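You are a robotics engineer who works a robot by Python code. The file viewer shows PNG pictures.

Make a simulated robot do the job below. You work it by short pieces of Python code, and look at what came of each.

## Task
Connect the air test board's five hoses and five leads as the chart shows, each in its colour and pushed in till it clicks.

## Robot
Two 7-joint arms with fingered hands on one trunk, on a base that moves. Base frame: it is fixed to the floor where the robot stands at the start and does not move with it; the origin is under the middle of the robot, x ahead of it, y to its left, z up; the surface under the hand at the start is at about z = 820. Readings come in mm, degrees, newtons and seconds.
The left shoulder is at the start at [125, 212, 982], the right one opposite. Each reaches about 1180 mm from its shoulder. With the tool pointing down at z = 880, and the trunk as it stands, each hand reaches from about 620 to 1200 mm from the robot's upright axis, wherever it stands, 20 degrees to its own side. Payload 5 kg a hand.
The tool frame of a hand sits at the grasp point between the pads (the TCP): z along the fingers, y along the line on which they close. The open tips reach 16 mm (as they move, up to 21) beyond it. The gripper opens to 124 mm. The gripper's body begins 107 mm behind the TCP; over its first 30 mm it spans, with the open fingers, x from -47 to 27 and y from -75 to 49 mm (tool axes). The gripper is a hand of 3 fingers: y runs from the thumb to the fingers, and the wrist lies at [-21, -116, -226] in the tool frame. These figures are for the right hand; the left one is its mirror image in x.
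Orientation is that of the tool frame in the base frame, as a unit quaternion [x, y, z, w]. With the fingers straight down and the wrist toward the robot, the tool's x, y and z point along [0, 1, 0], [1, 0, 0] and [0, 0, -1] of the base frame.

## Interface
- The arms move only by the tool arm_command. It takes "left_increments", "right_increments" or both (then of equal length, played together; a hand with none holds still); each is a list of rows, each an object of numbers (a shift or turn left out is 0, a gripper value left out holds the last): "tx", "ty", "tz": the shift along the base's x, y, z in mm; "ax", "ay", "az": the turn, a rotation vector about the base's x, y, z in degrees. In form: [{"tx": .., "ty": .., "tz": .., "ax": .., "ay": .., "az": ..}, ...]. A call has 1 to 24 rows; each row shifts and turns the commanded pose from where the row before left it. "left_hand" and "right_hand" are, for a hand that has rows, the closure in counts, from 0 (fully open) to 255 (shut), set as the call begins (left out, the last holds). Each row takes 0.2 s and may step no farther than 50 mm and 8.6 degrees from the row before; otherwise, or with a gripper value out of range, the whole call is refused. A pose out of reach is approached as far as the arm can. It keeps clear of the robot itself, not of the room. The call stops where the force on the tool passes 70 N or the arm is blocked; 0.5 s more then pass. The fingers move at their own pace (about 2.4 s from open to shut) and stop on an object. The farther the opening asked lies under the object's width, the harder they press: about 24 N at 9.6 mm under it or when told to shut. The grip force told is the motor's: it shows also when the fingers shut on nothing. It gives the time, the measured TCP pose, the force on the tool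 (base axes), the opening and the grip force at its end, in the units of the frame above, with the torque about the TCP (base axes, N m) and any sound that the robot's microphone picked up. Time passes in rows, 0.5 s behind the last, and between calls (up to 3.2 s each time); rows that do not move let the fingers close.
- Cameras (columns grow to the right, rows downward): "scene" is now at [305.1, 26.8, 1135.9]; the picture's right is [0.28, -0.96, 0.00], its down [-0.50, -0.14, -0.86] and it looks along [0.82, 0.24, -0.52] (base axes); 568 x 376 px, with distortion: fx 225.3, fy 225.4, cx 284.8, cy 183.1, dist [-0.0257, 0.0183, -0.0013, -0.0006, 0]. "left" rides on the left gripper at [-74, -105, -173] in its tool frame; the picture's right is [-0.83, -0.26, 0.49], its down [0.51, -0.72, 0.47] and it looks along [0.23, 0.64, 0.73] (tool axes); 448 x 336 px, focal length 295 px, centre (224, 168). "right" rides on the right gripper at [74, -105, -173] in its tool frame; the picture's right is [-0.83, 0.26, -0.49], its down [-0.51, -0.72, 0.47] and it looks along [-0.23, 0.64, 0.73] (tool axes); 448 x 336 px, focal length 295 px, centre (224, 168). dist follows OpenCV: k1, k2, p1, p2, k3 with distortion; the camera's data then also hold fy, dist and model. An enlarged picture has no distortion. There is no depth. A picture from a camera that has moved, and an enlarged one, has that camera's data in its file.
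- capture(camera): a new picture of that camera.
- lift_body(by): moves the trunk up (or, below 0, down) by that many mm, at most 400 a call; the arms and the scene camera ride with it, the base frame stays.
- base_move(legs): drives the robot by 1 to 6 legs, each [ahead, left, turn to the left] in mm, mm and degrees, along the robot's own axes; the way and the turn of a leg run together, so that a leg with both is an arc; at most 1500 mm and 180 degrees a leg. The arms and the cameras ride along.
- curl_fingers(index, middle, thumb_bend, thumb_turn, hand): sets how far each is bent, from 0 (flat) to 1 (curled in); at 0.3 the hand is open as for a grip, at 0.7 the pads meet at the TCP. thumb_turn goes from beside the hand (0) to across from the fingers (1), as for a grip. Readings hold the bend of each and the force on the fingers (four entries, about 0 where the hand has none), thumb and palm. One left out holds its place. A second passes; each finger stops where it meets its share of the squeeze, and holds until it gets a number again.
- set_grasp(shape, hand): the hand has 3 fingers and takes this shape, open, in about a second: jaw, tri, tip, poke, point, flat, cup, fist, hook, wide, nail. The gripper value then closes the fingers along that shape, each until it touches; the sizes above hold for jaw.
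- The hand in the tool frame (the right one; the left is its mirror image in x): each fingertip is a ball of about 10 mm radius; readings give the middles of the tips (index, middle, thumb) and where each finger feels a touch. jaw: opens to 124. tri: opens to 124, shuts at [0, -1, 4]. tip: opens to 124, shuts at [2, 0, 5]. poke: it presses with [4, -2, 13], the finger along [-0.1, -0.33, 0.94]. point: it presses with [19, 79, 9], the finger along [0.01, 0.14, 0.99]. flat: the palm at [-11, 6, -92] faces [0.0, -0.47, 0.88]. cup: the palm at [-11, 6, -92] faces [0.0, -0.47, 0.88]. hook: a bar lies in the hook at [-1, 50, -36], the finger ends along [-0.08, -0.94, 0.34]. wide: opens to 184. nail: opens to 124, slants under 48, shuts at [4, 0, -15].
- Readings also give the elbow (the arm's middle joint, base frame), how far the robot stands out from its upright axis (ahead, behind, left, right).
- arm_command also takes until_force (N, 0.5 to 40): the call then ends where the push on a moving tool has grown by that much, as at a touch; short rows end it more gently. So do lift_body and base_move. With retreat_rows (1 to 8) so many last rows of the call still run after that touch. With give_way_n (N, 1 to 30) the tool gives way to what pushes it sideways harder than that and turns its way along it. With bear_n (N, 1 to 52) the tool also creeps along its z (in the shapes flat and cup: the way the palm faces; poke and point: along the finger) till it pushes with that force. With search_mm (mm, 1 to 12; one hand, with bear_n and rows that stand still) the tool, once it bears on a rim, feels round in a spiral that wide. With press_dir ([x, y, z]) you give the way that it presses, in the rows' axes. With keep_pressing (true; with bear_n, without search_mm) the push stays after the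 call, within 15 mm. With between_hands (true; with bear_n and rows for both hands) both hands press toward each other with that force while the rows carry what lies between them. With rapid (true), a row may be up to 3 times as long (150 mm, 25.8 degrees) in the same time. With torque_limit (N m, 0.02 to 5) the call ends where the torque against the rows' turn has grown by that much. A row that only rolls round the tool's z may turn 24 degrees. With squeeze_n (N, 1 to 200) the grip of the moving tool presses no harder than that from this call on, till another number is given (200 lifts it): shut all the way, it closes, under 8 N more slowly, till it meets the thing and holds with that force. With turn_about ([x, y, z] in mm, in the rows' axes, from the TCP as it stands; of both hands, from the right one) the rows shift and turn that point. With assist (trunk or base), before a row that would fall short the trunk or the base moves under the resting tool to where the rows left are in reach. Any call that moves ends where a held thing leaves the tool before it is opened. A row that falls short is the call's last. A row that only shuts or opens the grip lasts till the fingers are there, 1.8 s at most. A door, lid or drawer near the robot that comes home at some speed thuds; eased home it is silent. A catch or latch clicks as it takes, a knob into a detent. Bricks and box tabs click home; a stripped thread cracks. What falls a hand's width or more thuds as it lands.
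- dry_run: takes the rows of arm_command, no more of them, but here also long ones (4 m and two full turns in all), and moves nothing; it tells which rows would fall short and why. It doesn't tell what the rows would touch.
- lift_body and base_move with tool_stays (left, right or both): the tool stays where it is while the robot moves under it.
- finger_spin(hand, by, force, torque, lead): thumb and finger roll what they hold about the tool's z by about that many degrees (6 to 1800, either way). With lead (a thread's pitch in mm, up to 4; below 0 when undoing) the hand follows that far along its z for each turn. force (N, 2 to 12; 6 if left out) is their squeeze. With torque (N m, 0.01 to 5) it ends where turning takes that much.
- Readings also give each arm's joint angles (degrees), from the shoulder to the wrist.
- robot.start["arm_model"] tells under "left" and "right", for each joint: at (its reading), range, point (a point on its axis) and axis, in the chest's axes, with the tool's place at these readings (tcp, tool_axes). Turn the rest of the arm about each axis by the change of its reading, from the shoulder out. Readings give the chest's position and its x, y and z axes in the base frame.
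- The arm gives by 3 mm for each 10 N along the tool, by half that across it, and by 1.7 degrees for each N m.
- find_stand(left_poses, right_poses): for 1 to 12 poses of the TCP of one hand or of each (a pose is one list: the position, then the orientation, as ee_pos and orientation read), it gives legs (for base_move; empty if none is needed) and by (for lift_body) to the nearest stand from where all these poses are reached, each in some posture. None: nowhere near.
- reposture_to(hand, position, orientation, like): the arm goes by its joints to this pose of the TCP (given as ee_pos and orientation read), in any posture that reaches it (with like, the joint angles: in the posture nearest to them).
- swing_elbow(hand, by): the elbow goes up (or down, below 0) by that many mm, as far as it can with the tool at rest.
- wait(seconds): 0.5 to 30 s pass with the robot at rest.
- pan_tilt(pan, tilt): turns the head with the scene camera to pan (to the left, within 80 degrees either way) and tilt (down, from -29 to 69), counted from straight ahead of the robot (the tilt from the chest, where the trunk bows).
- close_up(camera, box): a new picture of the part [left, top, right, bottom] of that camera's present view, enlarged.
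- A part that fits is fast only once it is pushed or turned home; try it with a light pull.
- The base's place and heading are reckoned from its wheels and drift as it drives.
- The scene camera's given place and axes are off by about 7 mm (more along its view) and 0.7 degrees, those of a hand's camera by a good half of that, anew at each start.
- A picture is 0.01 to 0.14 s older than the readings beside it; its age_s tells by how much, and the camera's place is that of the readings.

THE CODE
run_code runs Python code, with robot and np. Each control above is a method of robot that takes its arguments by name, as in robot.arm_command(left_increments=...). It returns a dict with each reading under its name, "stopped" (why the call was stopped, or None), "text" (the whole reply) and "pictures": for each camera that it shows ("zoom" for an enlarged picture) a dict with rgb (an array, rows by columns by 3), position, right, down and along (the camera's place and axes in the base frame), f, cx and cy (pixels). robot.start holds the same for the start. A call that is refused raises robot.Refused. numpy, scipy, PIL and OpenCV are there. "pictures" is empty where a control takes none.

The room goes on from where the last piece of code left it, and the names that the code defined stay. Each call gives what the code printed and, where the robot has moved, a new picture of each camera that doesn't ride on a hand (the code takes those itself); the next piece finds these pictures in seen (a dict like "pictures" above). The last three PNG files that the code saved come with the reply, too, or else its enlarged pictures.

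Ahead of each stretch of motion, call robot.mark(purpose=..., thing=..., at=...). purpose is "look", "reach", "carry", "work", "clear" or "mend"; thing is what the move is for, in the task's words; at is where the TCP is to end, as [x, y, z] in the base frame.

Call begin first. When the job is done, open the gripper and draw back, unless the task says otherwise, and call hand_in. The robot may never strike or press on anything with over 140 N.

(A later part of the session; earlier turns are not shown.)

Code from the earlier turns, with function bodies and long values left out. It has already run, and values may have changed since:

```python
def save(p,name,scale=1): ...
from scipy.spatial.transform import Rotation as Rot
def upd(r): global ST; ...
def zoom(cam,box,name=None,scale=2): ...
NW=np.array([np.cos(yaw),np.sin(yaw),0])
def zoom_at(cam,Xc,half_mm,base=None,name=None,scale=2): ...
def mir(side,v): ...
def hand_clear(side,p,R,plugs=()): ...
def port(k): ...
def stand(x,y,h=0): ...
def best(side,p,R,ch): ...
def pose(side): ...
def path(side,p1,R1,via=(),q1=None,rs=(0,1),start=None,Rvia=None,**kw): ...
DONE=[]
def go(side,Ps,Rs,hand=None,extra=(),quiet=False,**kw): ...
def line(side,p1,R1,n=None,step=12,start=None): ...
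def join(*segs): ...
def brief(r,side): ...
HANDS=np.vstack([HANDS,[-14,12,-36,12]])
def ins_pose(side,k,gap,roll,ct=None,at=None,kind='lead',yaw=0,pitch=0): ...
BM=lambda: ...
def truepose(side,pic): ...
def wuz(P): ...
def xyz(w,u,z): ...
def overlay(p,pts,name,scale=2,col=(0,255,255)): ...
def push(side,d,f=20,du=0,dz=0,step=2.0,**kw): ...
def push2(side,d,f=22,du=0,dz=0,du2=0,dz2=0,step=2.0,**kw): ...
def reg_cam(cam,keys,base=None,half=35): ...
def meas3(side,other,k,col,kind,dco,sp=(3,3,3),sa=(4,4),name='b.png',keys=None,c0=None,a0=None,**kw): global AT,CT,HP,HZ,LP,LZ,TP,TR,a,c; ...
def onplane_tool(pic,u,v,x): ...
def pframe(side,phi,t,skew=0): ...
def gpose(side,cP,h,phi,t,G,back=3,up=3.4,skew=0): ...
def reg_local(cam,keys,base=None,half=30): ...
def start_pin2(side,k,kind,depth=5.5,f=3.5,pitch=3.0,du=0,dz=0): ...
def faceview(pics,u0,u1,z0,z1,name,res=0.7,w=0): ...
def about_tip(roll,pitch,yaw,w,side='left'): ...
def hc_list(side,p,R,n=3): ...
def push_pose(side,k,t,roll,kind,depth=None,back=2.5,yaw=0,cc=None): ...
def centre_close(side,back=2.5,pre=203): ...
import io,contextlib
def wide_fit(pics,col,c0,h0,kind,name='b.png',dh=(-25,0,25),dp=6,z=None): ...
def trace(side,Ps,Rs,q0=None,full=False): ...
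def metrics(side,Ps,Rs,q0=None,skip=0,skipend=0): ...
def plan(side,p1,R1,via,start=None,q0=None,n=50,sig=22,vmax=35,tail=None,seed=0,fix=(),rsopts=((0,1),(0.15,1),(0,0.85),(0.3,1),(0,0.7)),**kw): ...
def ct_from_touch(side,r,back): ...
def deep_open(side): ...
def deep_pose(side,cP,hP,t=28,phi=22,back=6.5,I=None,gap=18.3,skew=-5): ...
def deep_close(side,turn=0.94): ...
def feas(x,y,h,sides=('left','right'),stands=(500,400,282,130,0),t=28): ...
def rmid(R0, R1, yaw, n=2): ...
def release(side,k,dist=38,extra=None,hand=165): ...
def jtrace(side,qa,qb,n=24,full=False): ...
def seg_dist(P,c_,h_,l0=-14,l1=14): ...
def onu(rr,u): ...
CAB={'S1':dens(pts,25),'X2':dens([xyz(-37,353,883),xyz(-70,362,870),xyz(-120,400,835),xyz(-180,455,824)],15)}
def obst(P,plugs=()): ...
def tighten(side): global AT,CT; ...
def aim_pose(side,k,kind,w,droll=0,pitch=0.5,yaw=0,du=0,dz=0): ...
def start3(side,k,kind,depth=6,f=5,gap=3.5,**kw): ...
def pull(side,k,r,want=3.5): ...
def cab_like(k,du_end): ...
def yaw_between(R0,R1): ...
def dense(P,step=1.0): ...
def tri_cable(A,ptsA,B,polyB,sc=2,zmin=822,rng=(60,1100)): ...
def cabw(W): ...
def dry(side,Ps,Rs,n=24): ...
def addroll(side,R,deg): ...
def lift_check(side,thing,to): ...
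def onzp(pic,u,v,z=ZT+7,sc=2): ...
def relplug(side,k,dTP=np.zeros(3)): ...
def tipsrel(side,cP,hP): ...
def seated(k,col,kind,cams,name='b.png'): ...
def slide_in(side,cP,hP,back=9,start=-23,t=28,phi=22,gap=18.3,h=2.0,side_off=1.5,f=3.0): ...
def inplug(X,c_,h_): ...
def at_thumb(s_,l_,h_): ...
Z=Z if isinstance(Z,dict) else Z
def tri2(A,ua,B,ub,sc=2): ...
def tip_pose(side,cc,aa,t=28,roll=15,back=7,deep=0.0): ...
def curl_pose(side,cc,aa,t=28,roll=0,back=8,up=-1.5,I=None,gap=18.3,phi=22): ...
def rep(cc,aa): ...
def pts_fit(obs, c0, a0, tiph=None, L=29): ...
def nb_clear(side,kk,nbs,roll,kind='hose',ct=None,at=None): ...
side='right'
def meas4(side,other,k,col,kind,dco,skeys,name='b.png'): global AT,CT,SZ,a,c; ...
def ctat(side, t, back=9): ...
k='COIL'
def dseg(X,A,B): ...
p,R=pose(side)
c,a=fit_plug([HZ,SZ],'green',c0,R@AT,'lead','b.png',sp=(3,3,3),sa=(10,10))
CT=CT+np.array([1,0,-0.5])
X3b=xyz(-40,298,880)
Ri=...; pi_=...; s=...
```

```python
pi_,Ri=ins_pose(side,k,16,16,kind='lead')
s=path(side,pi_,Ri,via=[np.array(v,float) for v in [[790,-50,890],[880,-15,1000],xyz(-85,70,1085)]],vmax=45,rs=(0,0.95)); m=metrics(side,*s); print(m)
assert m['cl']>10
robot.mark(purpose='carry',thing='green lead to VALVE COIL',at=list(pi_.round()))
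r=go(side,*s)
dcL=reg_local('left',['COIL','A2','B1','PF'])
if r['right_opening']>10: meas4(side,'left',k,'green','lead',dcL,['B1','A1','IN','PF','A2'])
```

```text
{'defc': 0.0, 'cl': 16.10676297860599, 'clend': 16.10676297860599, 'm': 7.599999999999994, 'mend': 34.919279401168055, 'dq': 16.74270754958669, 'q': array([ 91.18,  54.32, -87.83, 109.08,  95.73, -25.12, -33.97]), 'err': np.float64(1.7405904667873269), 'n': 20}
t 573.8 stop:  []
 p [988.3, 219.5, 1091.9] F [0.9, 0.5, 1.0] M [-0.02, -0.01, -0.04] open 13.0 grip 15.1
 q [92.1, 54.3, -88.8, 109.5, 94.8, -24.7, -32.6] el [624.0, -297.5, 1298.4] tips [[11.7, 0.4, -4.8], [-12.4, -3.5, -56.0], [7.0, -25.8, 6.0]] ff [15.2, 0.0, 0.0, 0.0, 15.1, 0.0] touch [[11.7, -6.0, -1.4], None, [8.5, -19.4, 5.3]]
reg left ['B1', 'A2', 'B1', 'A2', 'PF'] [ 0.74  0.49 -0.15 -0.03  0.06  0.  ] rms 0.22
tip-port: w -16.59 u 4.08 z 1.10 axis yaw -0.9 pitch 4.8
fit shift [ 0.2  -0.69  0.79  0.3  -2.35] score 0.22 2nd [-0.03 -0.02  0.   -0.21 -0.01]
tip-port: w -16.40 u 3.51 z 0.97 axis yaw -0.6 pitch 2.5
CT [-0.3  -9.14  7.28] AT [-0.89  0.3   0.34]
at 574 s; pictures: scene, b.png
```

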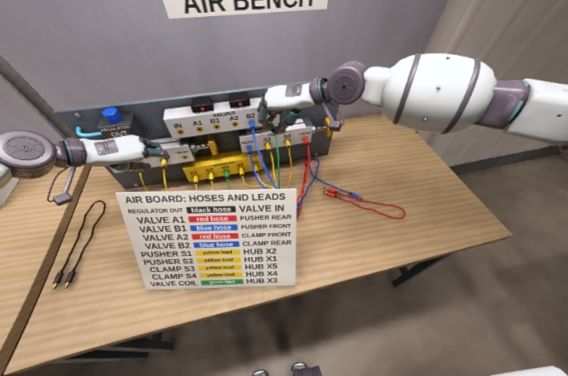

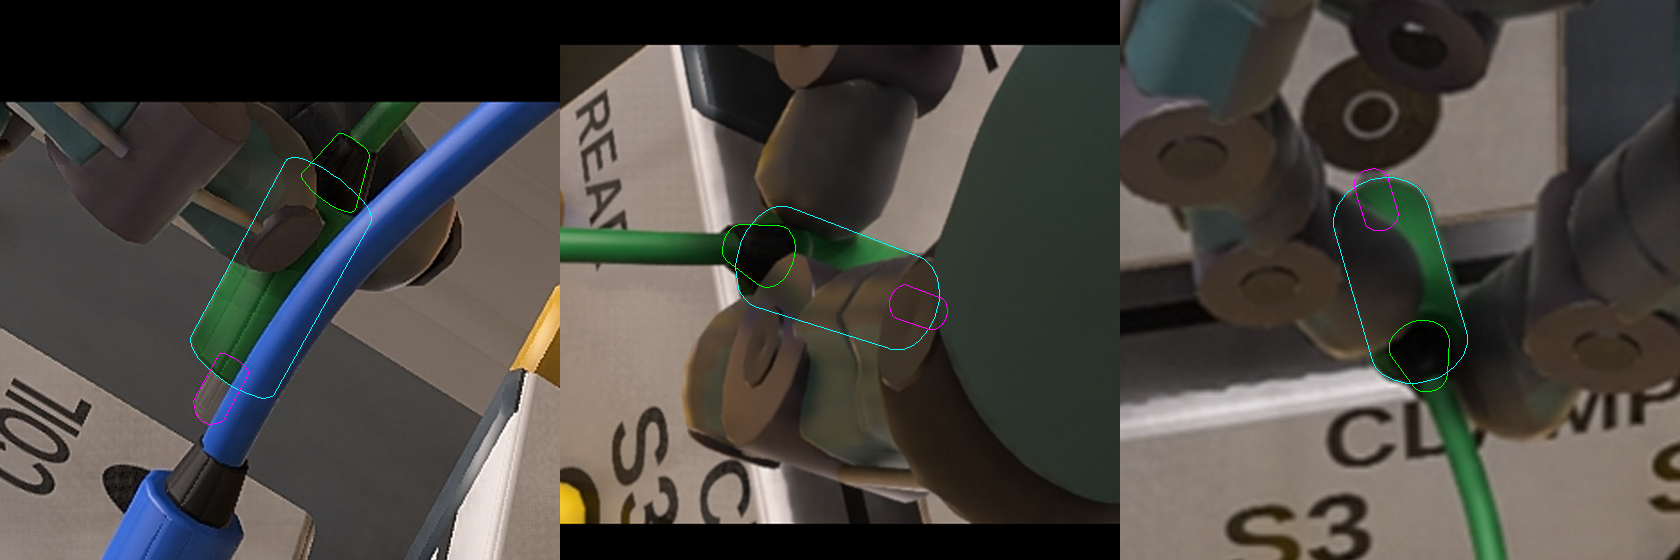

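```python
for dr in (0,10,20,30,40,50,60):
    pa,Ra=aim_pose(side,k,'lead',9,yaw=1.5,pitch=2,droll=dr)
    C=pa+mir(side,HANDS[:,:3])@Ra.T
    print(dr,hc_list(side,pa,Ra),[(i,(wuz(C[i])-wuz(port(k))).round()) for i in (17,13,12)],hand_clear(side,pa,Ra,DONE)['plugs'])
zz=zoom_at('scene',port('COIL')+[0,0,20],70); 
overlay(zz,[xyz(0,u_,z_) for u_,z_ in [(123,1080),(93,1080),(93,1125),(93,1060),(123,1125),(83,1080)]],'a.png')
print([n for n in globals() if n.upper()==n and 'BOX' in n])
```

```text
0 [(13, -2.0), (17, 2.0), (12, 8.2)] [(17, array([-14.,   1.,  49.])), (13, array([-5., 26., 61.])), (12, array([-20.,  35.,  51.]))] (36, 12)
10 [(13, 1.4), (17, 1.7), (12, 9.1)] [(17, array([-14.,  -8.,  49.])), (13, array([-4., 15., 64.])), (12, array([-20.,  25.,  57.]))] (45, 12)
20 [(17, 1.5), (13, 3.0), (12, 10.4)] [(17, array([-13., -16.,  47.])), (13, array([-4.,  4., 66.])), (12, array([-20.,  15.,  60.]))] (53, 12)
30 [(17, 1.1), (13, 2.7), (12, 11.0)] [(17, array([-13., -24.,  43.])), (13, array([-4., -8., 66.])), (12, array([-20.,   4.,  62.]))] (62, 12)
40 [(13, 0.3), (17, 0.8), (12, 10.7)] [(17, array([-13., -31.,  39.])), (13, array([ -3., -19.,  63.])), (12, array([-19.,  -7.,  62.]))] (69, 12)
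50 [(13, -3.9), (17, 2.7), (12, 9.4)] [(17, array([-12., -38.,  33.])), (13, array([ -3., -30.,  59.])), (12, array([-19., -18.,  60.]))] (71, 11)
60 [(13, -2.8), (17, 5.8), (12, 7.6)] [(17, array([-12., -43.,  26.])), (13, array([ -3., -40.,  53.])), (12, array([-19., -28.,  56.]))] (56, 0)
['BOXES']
at 574 s; pictures: a.png
```

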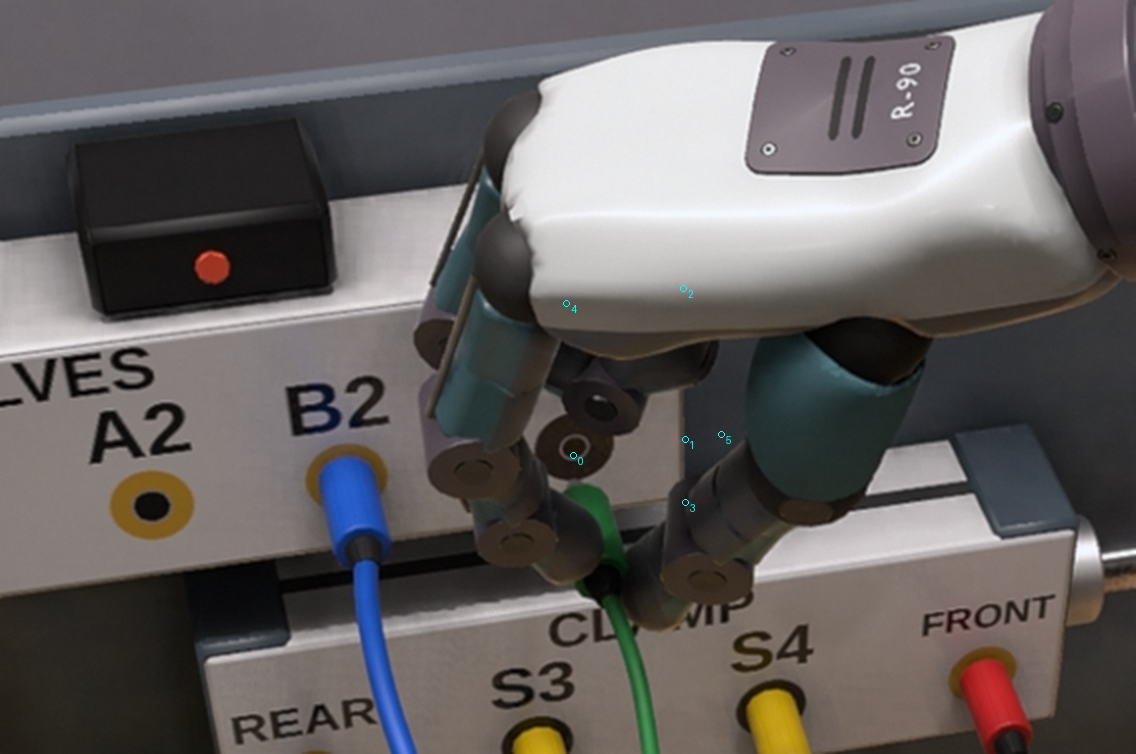

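```python
r=start3(side,k,'lead',depth=5,f=4,gap=3.5,yaw=1.0,pitch=1.0,droll=18)
meas4(side,'left',k,'green','lead',dcL,['B1','A1','IN','PF','A2'])
```

```text
t 576.2 stop: stopped in row 8 (right hand): the force on the tool changed by as much as was asked; the commanded pose now lies on the row's line, as far along as the tool go []
 p [1008.6, 213.1, 1093.3] F [-0.1, -0.8, -1.5] M [0.01, 0.01, -0.01] open 13.0 grip 15.4
 q [72.3, 52.9, -68.2, 100.9, 129.8, -27.6, -67.0] el [597.5, -292.7, 1206.5] tips [[11.7, 0.4, -4.8], [-12.4, -3.5, -56.0], [7.0, -25.8, 6.0]] ff [15.1, 0.1, 0.0, 0.1, 15.0, 0.0] touch [[11.0, -5.3, -0.3], None, [9.1, -19.1, 5.2]]
 F [-0.17 -0.79 -1.5 ]
tip-port: w 2.89 u -0.22 z 0.71 axis yaw -0.0 pitch 0.9
fit shift [-0.07  0.09 -0.09 -1.25  0.92] score 0.19 2nd [-0.04  0.01 -0.02  0.19  0.11]
tip-port: w 2.80 u -0.63 z 0.99 axis yaw -1.3 pitch 1.8
CT [ 0.08 -8.75  6.62] AT [-0.91  0.28  0.31]
at 576 s; pictures: scene, b.png
```

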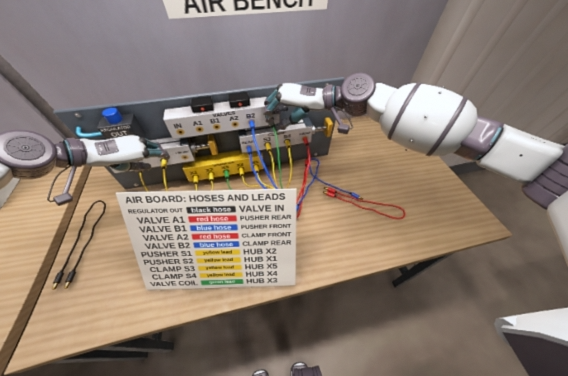

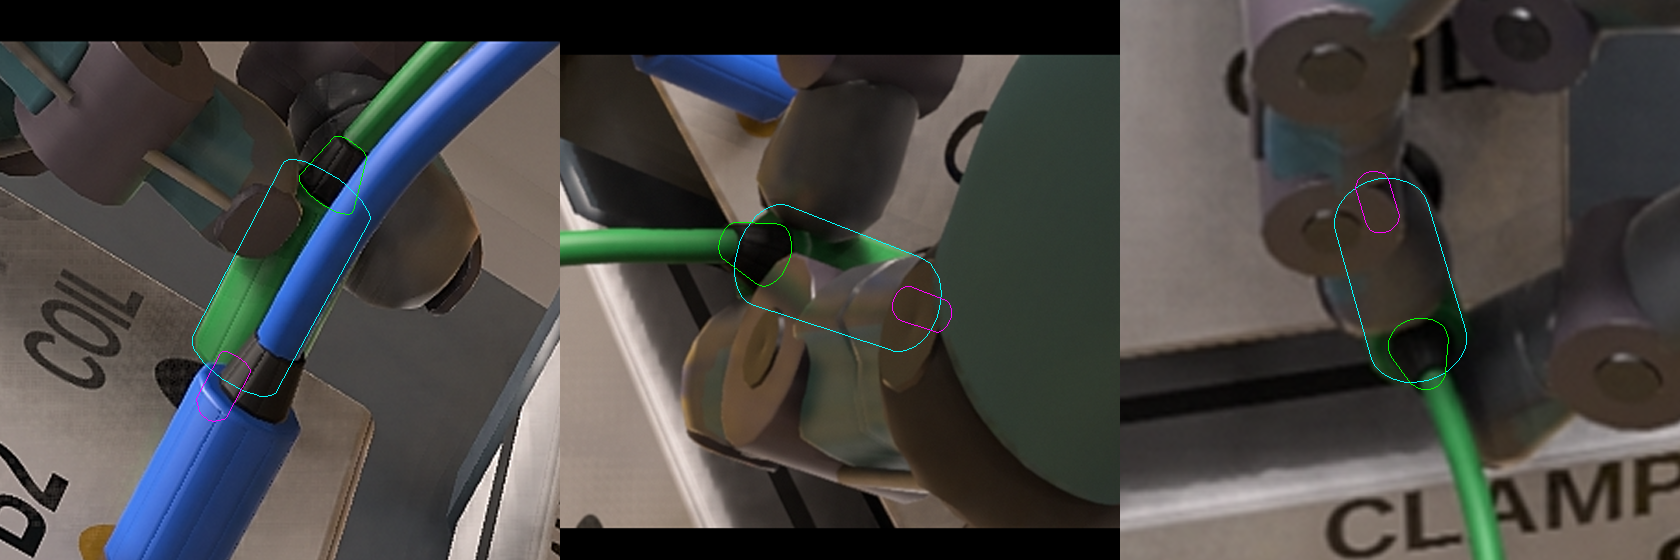

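```python
r=push2(side,14,f=20,du=0,du2=-0.5,dz2=-0.3,step=2.8)
print(r.get('right_touch'))
meas3(side,'left',k,'green','lead',dcL)
```

```text
stop stopped in row 6 (right hand): the force on the tool changed ['heard: snap'] F(wuz) [-6.49 -0.71  3.3 ] M [0.0, -0.1, -0.06] open 13.2 grip 14.5 p [1014.7, 212.5, 1094.5] tips [11.7, -0.2, -4.0] [7.5, -26.4, 6.3] ff [12.5, 4.3, 0.0, 0.0, 12.2, 0.1]
[[11.9, -5.2, -0.4], [-23.4, 16.9, -29.2], [10.3, -18.2, 5.0]]
reg right ['OUT', 'IN', 'A1', 'IN', 'A1', 'B1', 'A1', 'B1', 'A2', 'B1', 'A2', 'PF'] [-0.67 -0.54 -0.22 -0.04 -0.1   0.07] rms 0.39
true-read [-1.07  0.38 -0.38]
fit shift [-1.58  2.26 -0.87  0.64  3.28] score 0.19 2nd [-0.02 -0.01  0.02  0.08  0.06]
tip-port: w 6.88 u 0.38 z 2.23 axis yaw -0.5 pitch 5.5
CT [ 2.51 -8.05  8.04] AT [-0.91  0.32  0.27]
at 578 s; pictures: scene, b.png
```

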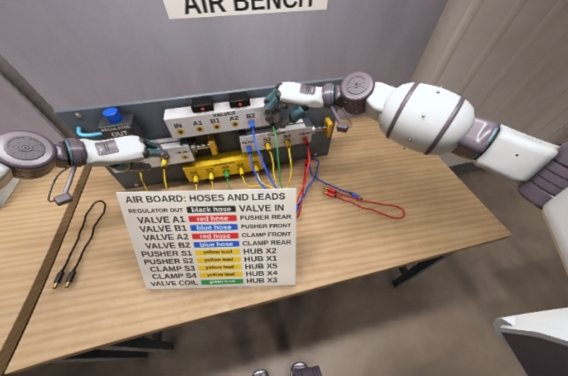

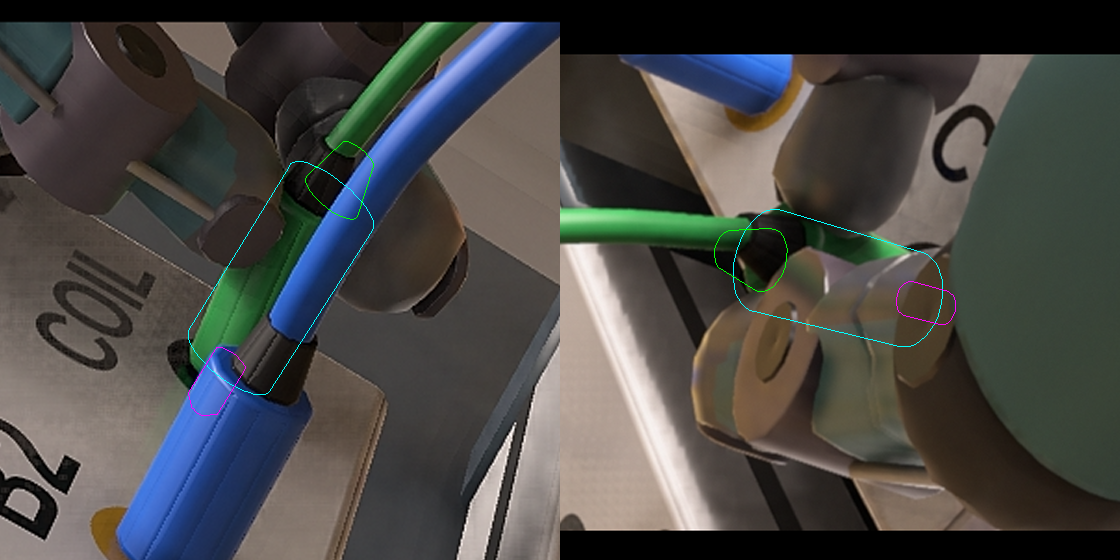

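```python
seated(k,'green','lead',[('left',dcL)],'a.png')
r=pull(side,k,r,want=3.0)
seated(k,'green','lead',[('left',dcL)])
```

```text
fit shift [ 0.3  -0.04  0.22 -2.43  5.1 ] score 0.27 2nd [ 0.03 -0.05 -0.01  0.06  0.01]
COIL tip-port: w 8.69 u -1.01 z 2.26 axis yaw -2.4 pitch 5.1
stop None [] F(wuz) [ 2.6  -0.14  1.3 ] M [-0.01, -0.15, -0.02] open 13.0 grip 14.2 p [1012.4, 213.4, 1093.2] tips [11.7, -0.2, -4.0] [7.1, -26.2, 5.9] ff [12.5, 2.7, 0.1, 0.1, 12.7, 0.0]
fit shift [ 0.12 -0.03 -1.7   0.33  0.48] score 0.25 2nd [-0.02 -0.02  0.   -0.21  0.  ]
COIL tip-port: w 8.62 u 0.10 z -1.50 axis yaw 0.3 pitch 0.5
at 579 s; pictures: scene, a.png, b.png
```

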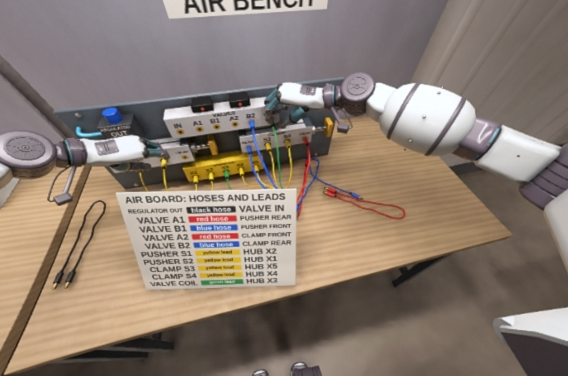

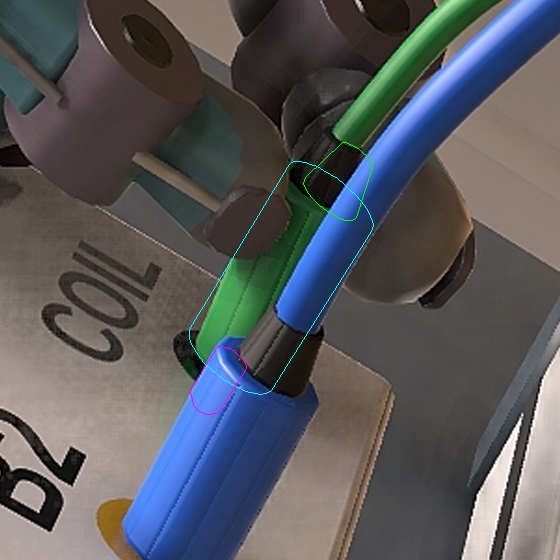

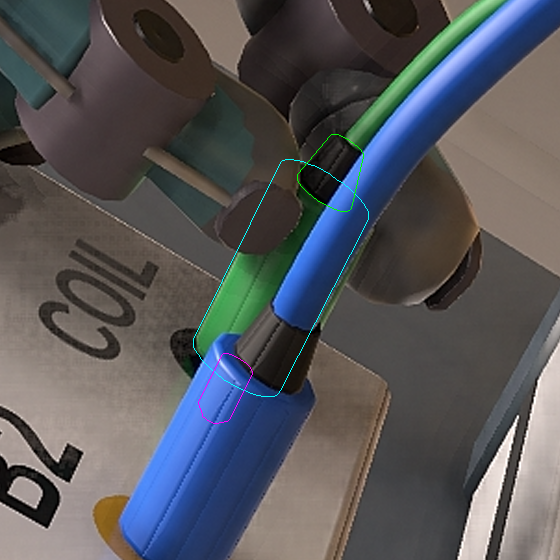

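```python
DONE.append('COIL')
p,R=pose(side); p1=p+NW*0.6; p2=p1-R[:,2]*30-NW*14-R[:,1]*4
robot.mark(purpose='clear',thing='green lead at VALVE COIL',at=list(p2.round()))
r=go(side,*join((np.array([p,p1,p1]),np.array([R]*3)),line(side,p2,R,3,start=(p1,R))),hand=168)
with contextlib.redirect_stdout(io.StringIO()):
    dS=reg_local('scene',['B1','A1','IN','PF','A2']); dR_=reg_cam(side,['OUT','IN','A1','B1','A2','PF'])['dc']
seated(k,'green','lead',[('left',dcL),('scene',dS),('right',dR_)])
z1=zoom('scene',[230,110,400,250],'a.png',scale=2)
```

```text
t 581.9 stop:  []
 p [989.0, 191.0, 1112.1] F [-0.3, 0.3, -0.1] M [0.04, 0.02, 0.0] open 46.4 grip 0.0
 q [71.6, 56.5, -66.2, 104.4, 129.4, -28.4, -65.1] el [576.7, -311.5, 1214.5] tips [[1.5, 31.6, 4.7], [-13.4, -4.3, -56.7], [-0.8, -32.6, 3.6]] ff [0.0, 0.1, 0.0, 0.0, 0.0, 0.0] touch None
fit shift [-0.73  1.01 -0.94 -2.32  4.35] score 0.30 2nd [ 0.   -0.01  0.01 -0.02 -0.12]
COIL tip-port: w 7.69 u 0.09 z 0.80 axis yaw -2.3 pitch 4.3
at 582 s; pictures: scene, b.png, a.png
```

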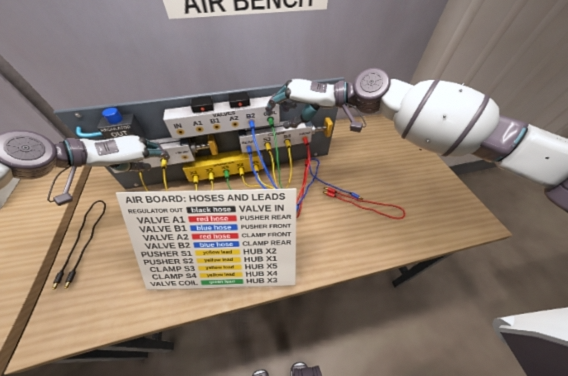

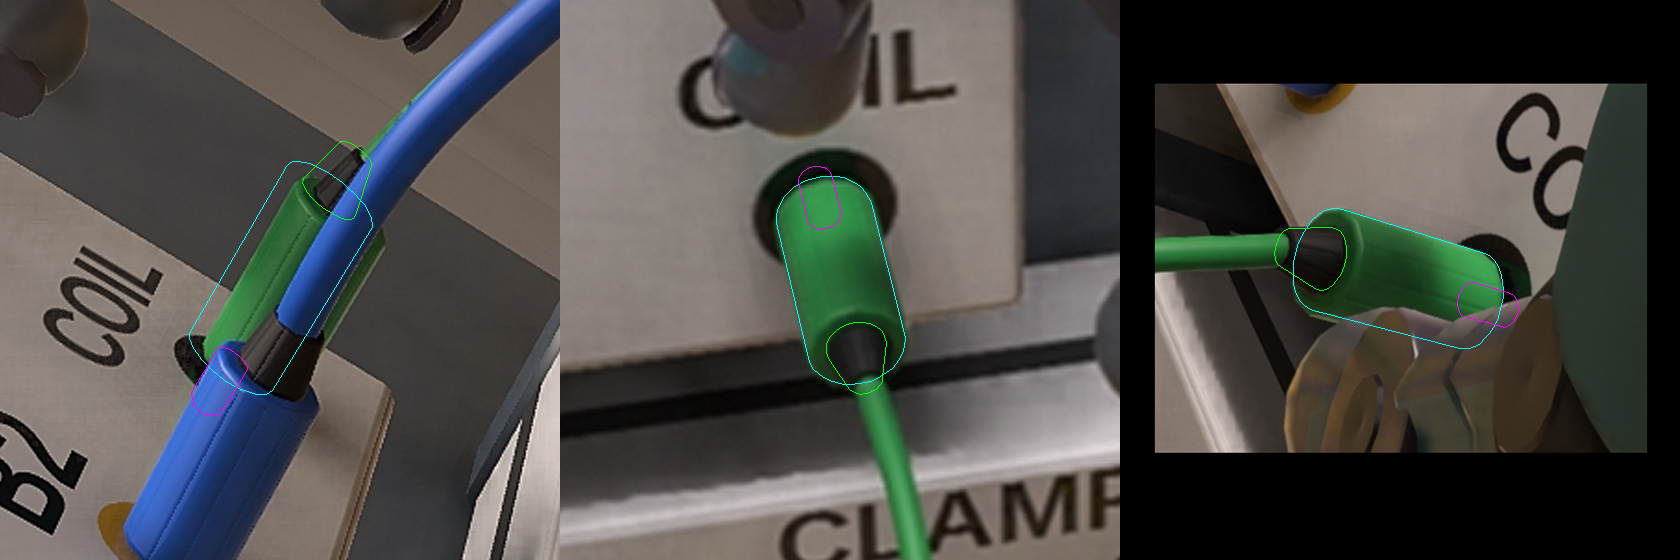

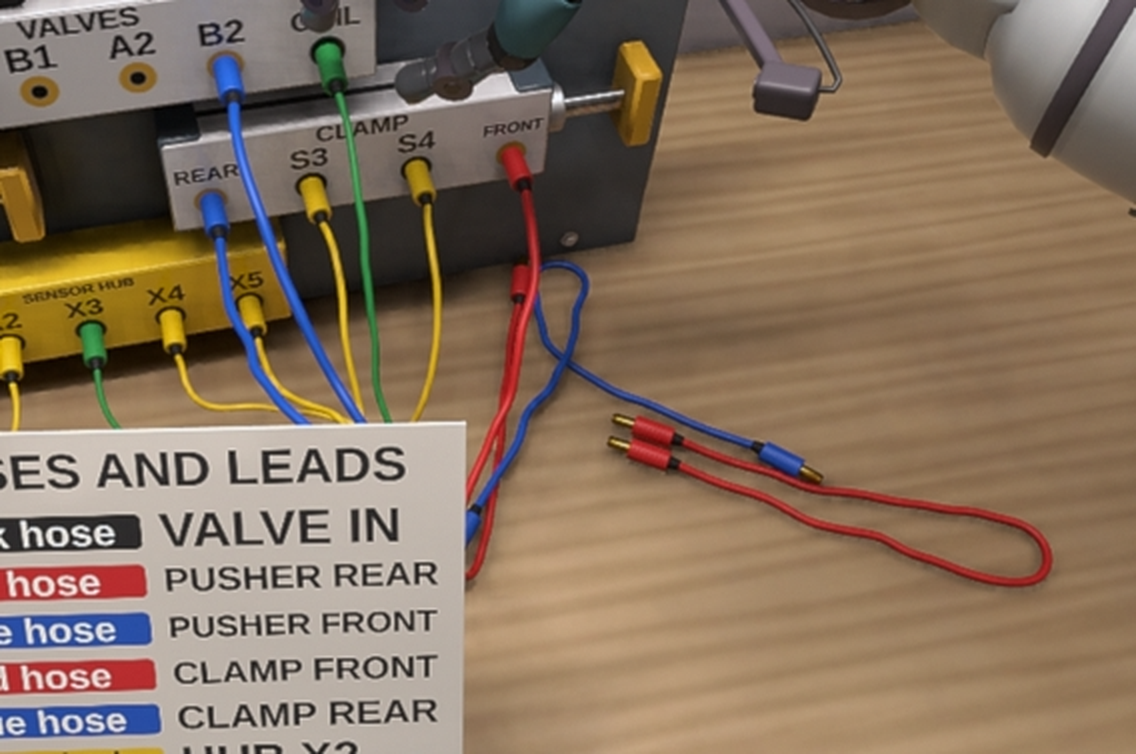

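```python
dcL=reg_local('left',['A2','B1','PF'])
for cams in ([('left',dcL)],[('scene',dS)],[('right',dR_)],[('left',dcL),('scene',dS),('right',dR_)]):
    seated(k,'green','lead',cams)
seated('B2','blue','hose',[('left',dcL),('scene',dS)],'c.png')
save(zoom_at('right',port(k)-NW*5,18),'a.png',2)
```

```text
reg left ['B1', 'A2', 'B1', 'A2', 'PF'] [ 0.23 -0.17 -1.75  0.06 -0.02 -0.  ] rms 0.18
fit shift [-0.76  0.05 -0.69  0.07  3.53] score 0.31 2nd [-0.06  0.02 -0.01 -0.36  0.04]
COIL tip-port: w 7.70 u 0.08 z 0.73 axis yaw 0.1 pitch 3.5
fit shift [-1.47  1.1  -0.29 -2.53  3.68] score 0.35 2nd [-0.1  -0.01  0.07 -0.01  0.33]
COIL tip-port: w 6.96 u 0.08 z 1.19 axis yaw -2.5 pitch 3.7
fit shift [-1.92  0.02 -0.33 -1.45  3.98] score 0.39 2nd [ 0.06  0.05 -0.04 -0.1   0.06]
COIL tip-port: w 6.52 u -0.56 z 1.27 axis yaw -1.4 pitch 4.0
fit shift [-0.88  0.96 -0.87 -2.04  4.6 ] score 0.34 2nd [ 0.01 -0.01 -0.01 -0.1  -0.04]
COIL tip-port: w 7.53 u 0.14 z 0.98 axis yaw -2.0 pitch 4.6
fit shift [ 0.37  0.13 -0.47  0.36  1.95] score 0.47 2nd [-0.02  0.   -0.   -0.08 -0.03]
B2 tip-port: w 14.85 u 0.31 z 0.52 axis yaw 0.4 pitch 2.0
at 582 s; pictures: b.png, c.png, a.png
```

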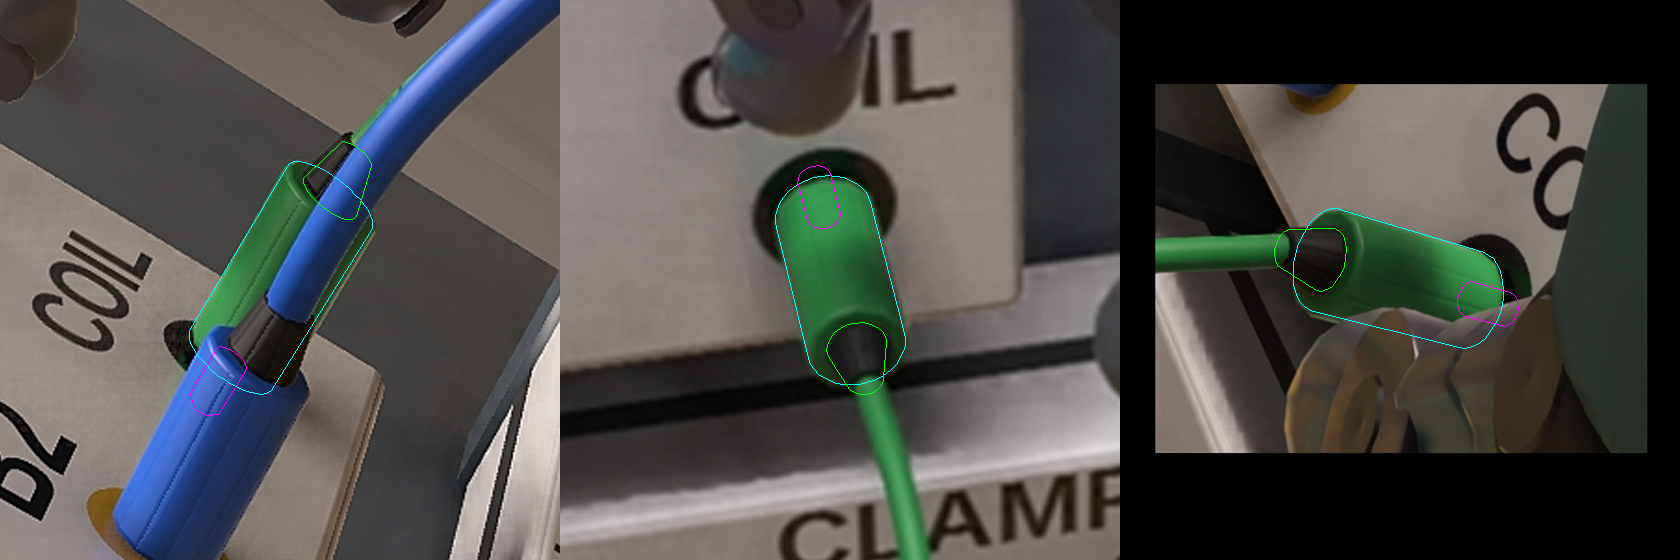

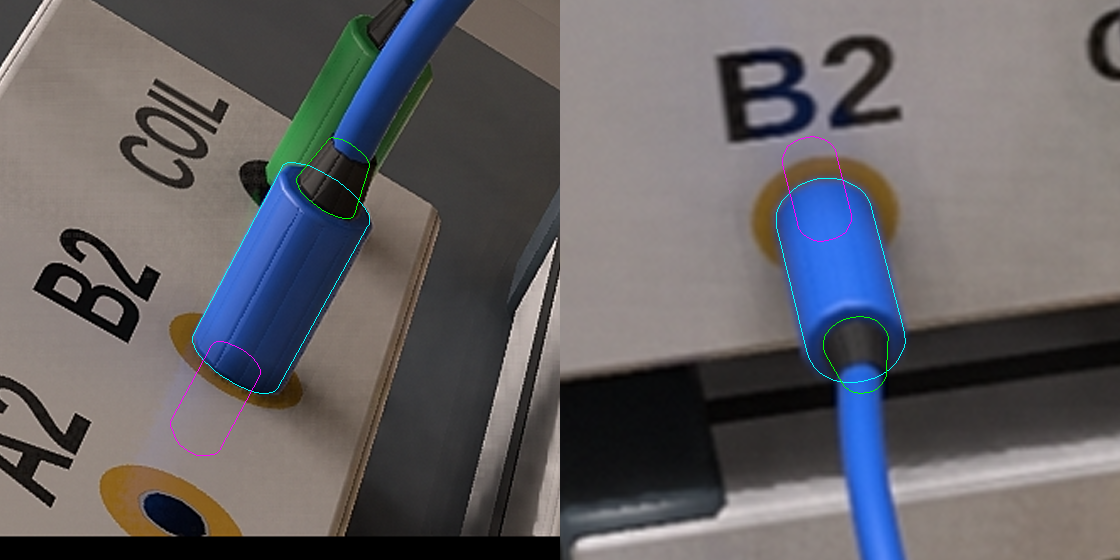

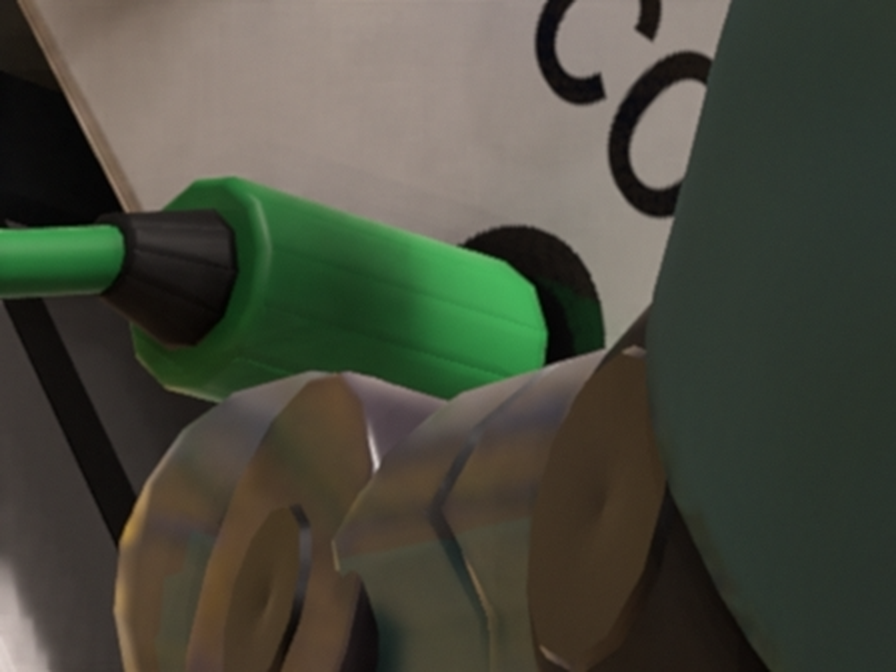

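```python
cc=port(k)-NW*15.6+[0,0,-0.4]
for t,roll in ((28,30),(33,25),(33,30),(36,30)):
    p1,R1,ct,at=tip_pose(side,cc,NW,t=t,roll=roll,back=10); print(t,roll,hc_list(side,p1+NW*3,R1),hand_clear(side,p1,R1,[d for d in DONE if d!='COIL']),np.degrees(Rot.from_matrix(R1@pose(side)[1].T).magnitude()).round(),(p1-pose(side)[0])@BM())
print(truepose(side,reg_cam(side,['OUT','IN','A1','B1','A2','PF']))[0]-pose(side)[0])
```

```text
28 30 [(13, 15.5), (17, 17.6), (11, 30.6)] {'table': (259, 11), 'board': (18, 13), 'chart': (171, 14), 'plugs': (39, 12), 'cable': (58, 12)} 21.0 [ 14.63  16.76 -25.5 ]
33 25 [(13, 18.8), (17, 21.3), (11, 32.5)] {'table': (262, 11), 'board': (22, 13), 'chart': (157, 14), 'plugs': (34, 12), 'cable': (53, 12)} 26.0 [ 14.23  17.18 -25.44]
33 30 [(13, 19.1), (17, 21.3), (11, 32.8)] {'table': (258, 11), 'board': (22, 13), 'chart': (156, 14), 'plugs': (38, 12), 'cable': (57, 12)} 23.0 [ 14.23  16.8  -25.57]
36 30 [(13, 21.2), (17, 23.5), (11, 34.1)] {'table': (257, 11), 'board': (24, 13), 'chart': (148, 14), 'plugs': (37, 12), 'cable': (56, 12)} 25.0 [ 13.99  16.83 -25.62]
reg right ['OUT', 'IN', 'A1', 'IN', 'A1', 'B1', 'A1', 'B1', 'A2', 'B1', 'A2', 'PF'] [ 0.03 -1.18  0.17  0.03 -0.06 -0.01] rms 0.17
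[-0.6   0.82  0.85]
at 582 s; pictures: 2204_zoom.png, 2205_zoom.png, 2206_zoom.png
```

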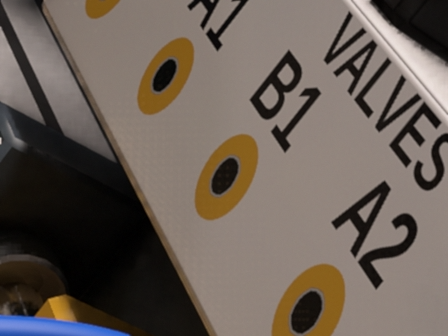

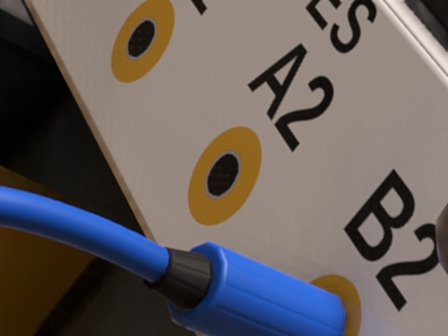

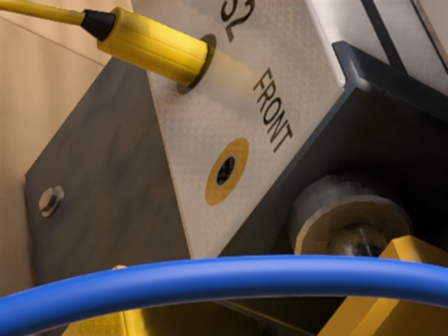

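```python
p1,R1,ct,at=tip_pose(side,cc,NW,t=24,roll=38,back=7.5); p1=p1-np.array([-0.6,0.82,0.85])
print(hc_list(side,p1+NW*3,R1))
robot.mark(purpose='mend',thing='green lead: press flush at VALVE COIL',at=list(p1.round()))
r=go(side,*line(side,p1,R1,4),hand=195)
r=upd(robot.arm_command(right_increments=[Z],right_hand=255,squeeze_n=200)); brief(r,side)
r=push(side,7,f=10,dz=0.3,step=1.8)
dcL=reg_local('left',['A2','B1','PF']); seated(k,'green','lead',[('left',dcL)])
```

```text
[(13, 9.9), (17, 11.5), (12, 25.5)]
t 583.4 stop:  []
 p [1005.0, 207.9, 1086.8] F [-0.2, 0.0, 0.2] M [0.02, 0.0, -0.01] open 30.1 grip 0.1
 q [65.5, 50.2, -58.7, 97.4, 133.5, -38.9, -87.9] el [596.4, -277.4, 1169.4] tips [[2.7, 24.5, 5.4], [-12.8, -5.1, -56.4], [0.1, -25.9, 2.3]] ff [0.1, 0.0, 0.0, 0.0, 0.0, 0.0] touch None
t 585.1 stop:  []
 p [1005.2, 207.7, 1086.7] F [0.8, -0.7, 0.3] M [0.0, 0.04, -0.05] open 11.2 grip 23.9
 q [65.5, 50.2, -58.7, 97.4, 133.5, -38.8, -87.8] el [594.6, -282.8, 1169.3] tips [[3.4, 12.1, 5.3], [-12.5, -5.0, -62.8], [-0.4, -15.9, 3.1]] ff [19.5, 0.0, 0.0, 0.0, 20.2, 0.0] touch [[3.1, 6.3, 5.1], None, [0.8, -9.1, 4.2]]
stop None [] F(wuz) [-9.21 -1.87  0.  ] M [-0.03, 0.05, -0.02] open 11.3 grip 23.6 p [1006.5, 210.1, 1087.4] tips [3.4, 12.1, 5.3] [0.9, -15.7, 2.5] ff [20.2, 0.0, 0.0, 0.0, 22.2, 0.1]
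reg left ['B1', 'A2', 'B1', 'A2', 'PF'] [ 0.52 -0.12 -0.13 -0.02  0.06  0.03] rms 0.19
fit shift [-0.9  -0.16  0.52 -2.99  6.53] score 0.18 2nd [-0.09  0.15 -0.06  0.25 -0.05]
COIL tip-port: w 7.42 u -1.35 z 3.14 axis yaw -3.0 pitch 6.5
at 586 s; pictures: scene, b.png
```

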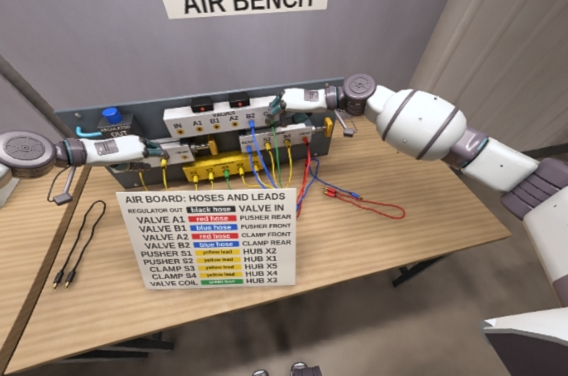

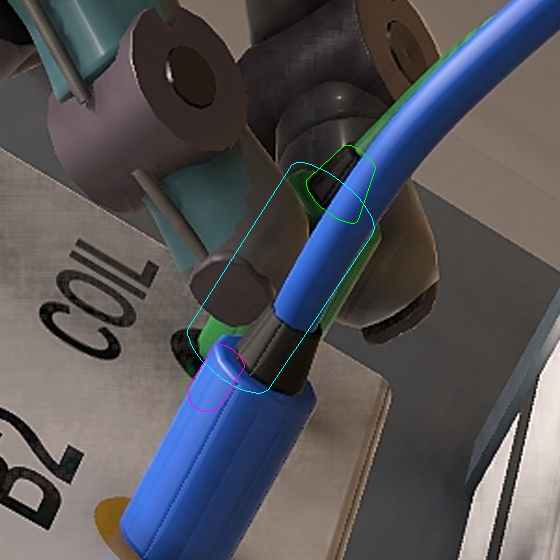

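```python
with contextlib.redirect_stdout(io.StringIO()):
    dS=reg_local('scene',['B1','A1','IN','PF','A2']); dR_=reg_cam(side,['OUT','IN','A1','B1','A2','PF'])['dc']
seated(k,'green','lead',[('right',dR_)])
seated(k,'green','lead',[('left',dcL),('scene',dS),('right',dR_)])
```

```text
fit shift [-1.43 -0.28 -0.67 -1.17  2.46] score 0.29 2nd [ 0.07  0.07 -0.02 -0.1   0.08]
COIL tip-port: w 7.05 u -0.75 z 0.31 axis yaw -1.2 pitch 2.5
fit shift [-0.72  0.47 -0.85 -1.79  3.67] score 0.22 2nd [-0.02 -0.05  0.   -0.1  -0.01]
COIL tip-port: w 7.72 u -0.25 z 0.63 axis yaw -1.8 pitch 3.7
at 586 s; pictures: b.png
```

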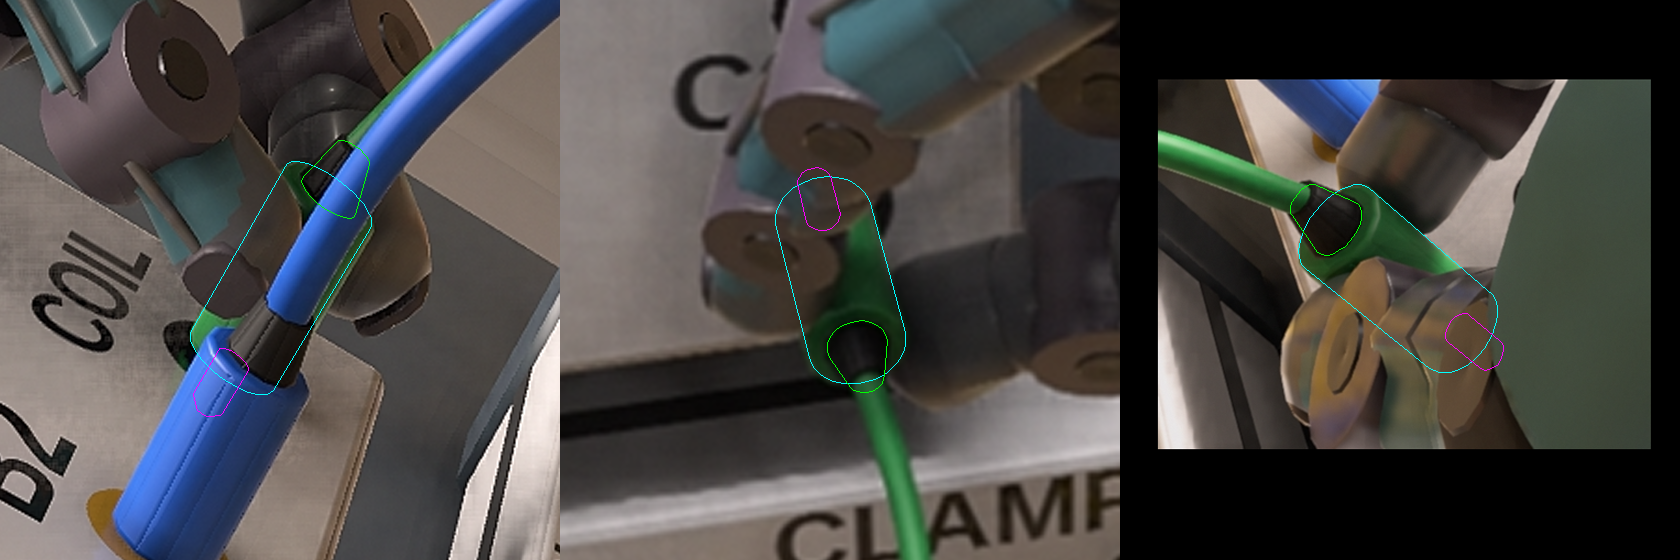

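```python
r=push(side,7.5,f=14,dz=1.2,du=-0.6,step=1.8)
with contextlib.redirect_stdout(io.StringIO()):
    dS=reg_local('scene',['B1','A1','IN','PF','A2']); dR_=reg_cam(side,['OUT','IN','A1','B1','A2','PF'])['dc']; dcL=reg_local('left',['A2','B1','PF'])
seated(k,'green','lead',[('right',dR_)])
seated(k,'green','lead',[('left',dcL),('scene',dS),('right',dR_)])
```

```text
stop None [] F(wuz) [-19.51  -2.54   0.4 ] M [-0.04, 0.1, 0.06] open 11.2 grip 23.7 p [1010.4, 209.1, 1088.4] tips [4.0, 12.6, 4.5] [3.0, -16.8, 3.0] ff [21.1, 0.1, 0.0, 0.0, 24.1, 0.1]
fit shift [ 0.21 -0.06  0.14  0.16 -0.63] score 0.30 2nd [-0.05 -0.04  0.    0.04 -0.02]
COIL tip-port: w 8.71 u 0.00 z -0.11 axis yaw 0.2 pitch -0.6
fit shift [ 0.77  0.09  0.27 -1.84  1.22] score 0.23 2nd [0.01 0.05 0.01 0.15 0.03]
COIL tip-port: w 9.26 u -0.65 z 0.76 axis yaw -1.8 pitch 1.2
at 587 s; pictures: scene, b.png
```

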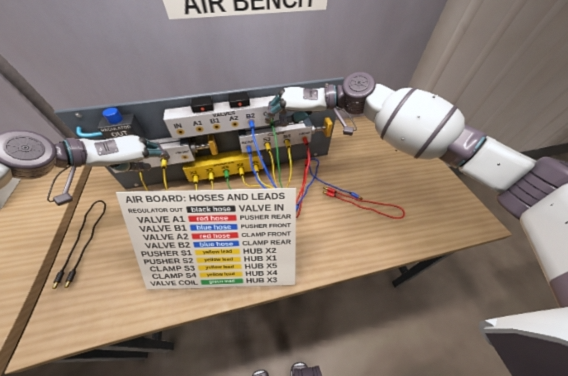

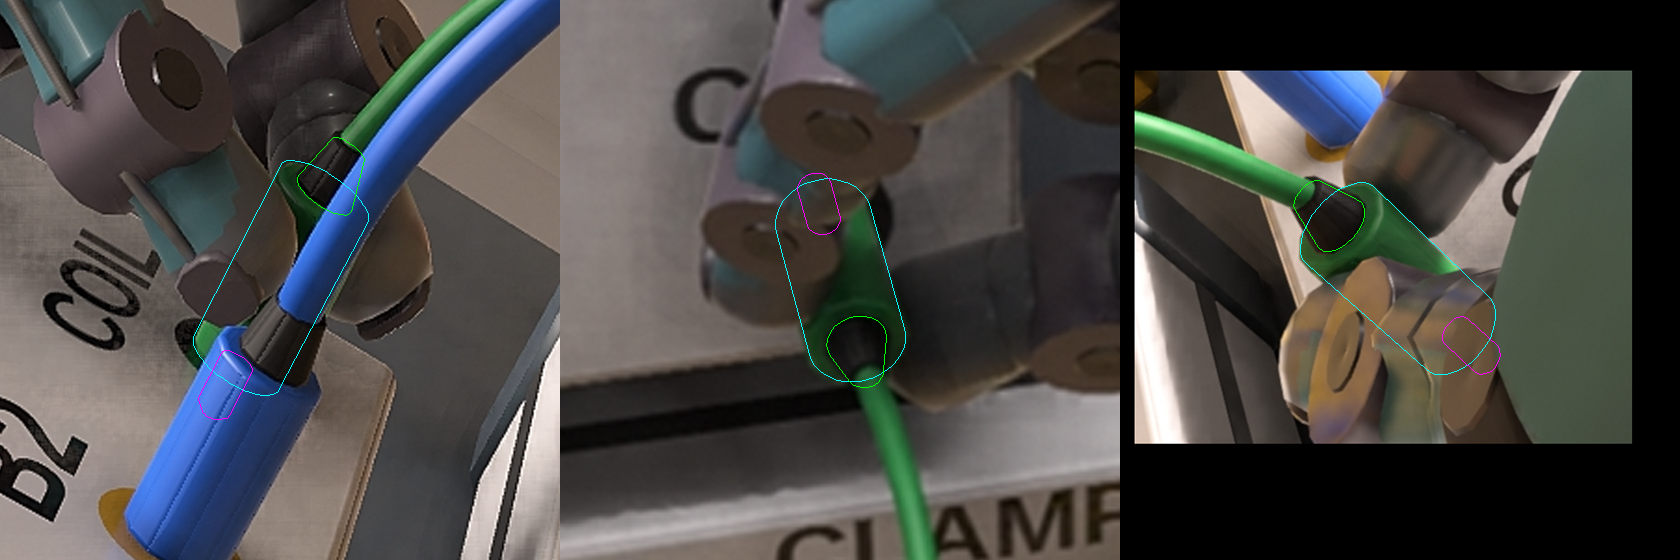

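```python
r=push(side,-9.5,f=40,step=4.8)
p,R=pose(side); p2=p-R[:,2]*32-NW*12-R[:,1]*2
robot.mark(purpose='clear',thing='green lead at VALVE COIL',at=list(p2.round()))
r=go(side,*join((np.array([p,p,p]),np.array([R]*3)),line(side,p2,R,3,start=(p,R))),hand=170)
with contextlib.redirect_stdout(io.StringIO()):
    dS=reg_local('scene',['B1','A1','IN','PF','A2']); dR_=reg_cam(side,['OUT','IN','A1','B1','A2','PF'])['dc']; dcL=reg_local('left',['A2','B1','PF'])
seated(k,'green','lead',[('right',dR_)])
seated(k,'green','lead',[('left',dcL),('scene',dS),('right',dR_)])
```

```text
stop None [] F(wuz) [-2.3 -1.   0.6] M [0.0, 0.0, -0.02] open 10.9 grip 23.8 p [1009.6, 208.5, 1087.1] tips [2.5, 12.1, 5.7] [0.8, -16.3, 3.2] ff [21.1, 0.1, 0.0, 0.0, 20.9, 0.1]
t 590.8 stop:  []
 p [986.1, 186.4, 1109.5] F [0.2, -0.1, -0.4] M [0.0, 0.02, 0.01] open 43.5 grip 0.0
 q [65.4, 54.0, -57.5, 101.0, 134.5, -39.2, -86.4] el [575.2, -300.8, 1182.2] tips [[1.5, 31.7, 5.0], [-13.1, -4.6, -58.1], [0.0, -31.6, 3.7]] ff [0.1, 0.0, 0.0, 0.0, 0.1, 0.0] touch None
fit shift [ 0.2  -0.19 -0.13  0.95  2.94] score 0.40 2nd [ 0.01  0.02 -0.01  0.01 -0.03]
COIL tip-port: w 8.67 u 0.19 z 1.05 axis yaw 0.9 pitch 2.9
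fit shift [ 0.7   0.37 -0.3   0.73  3.1 ] score 0.31 2nd [-0.02 -0.04 -0.   -0.11 -0.02]
COIL tip-port: w 9.17 u 0.66 z 0.94 axis yaw 0.7 pitch 3.1
at 591 s; pictures: scene, b.png
```

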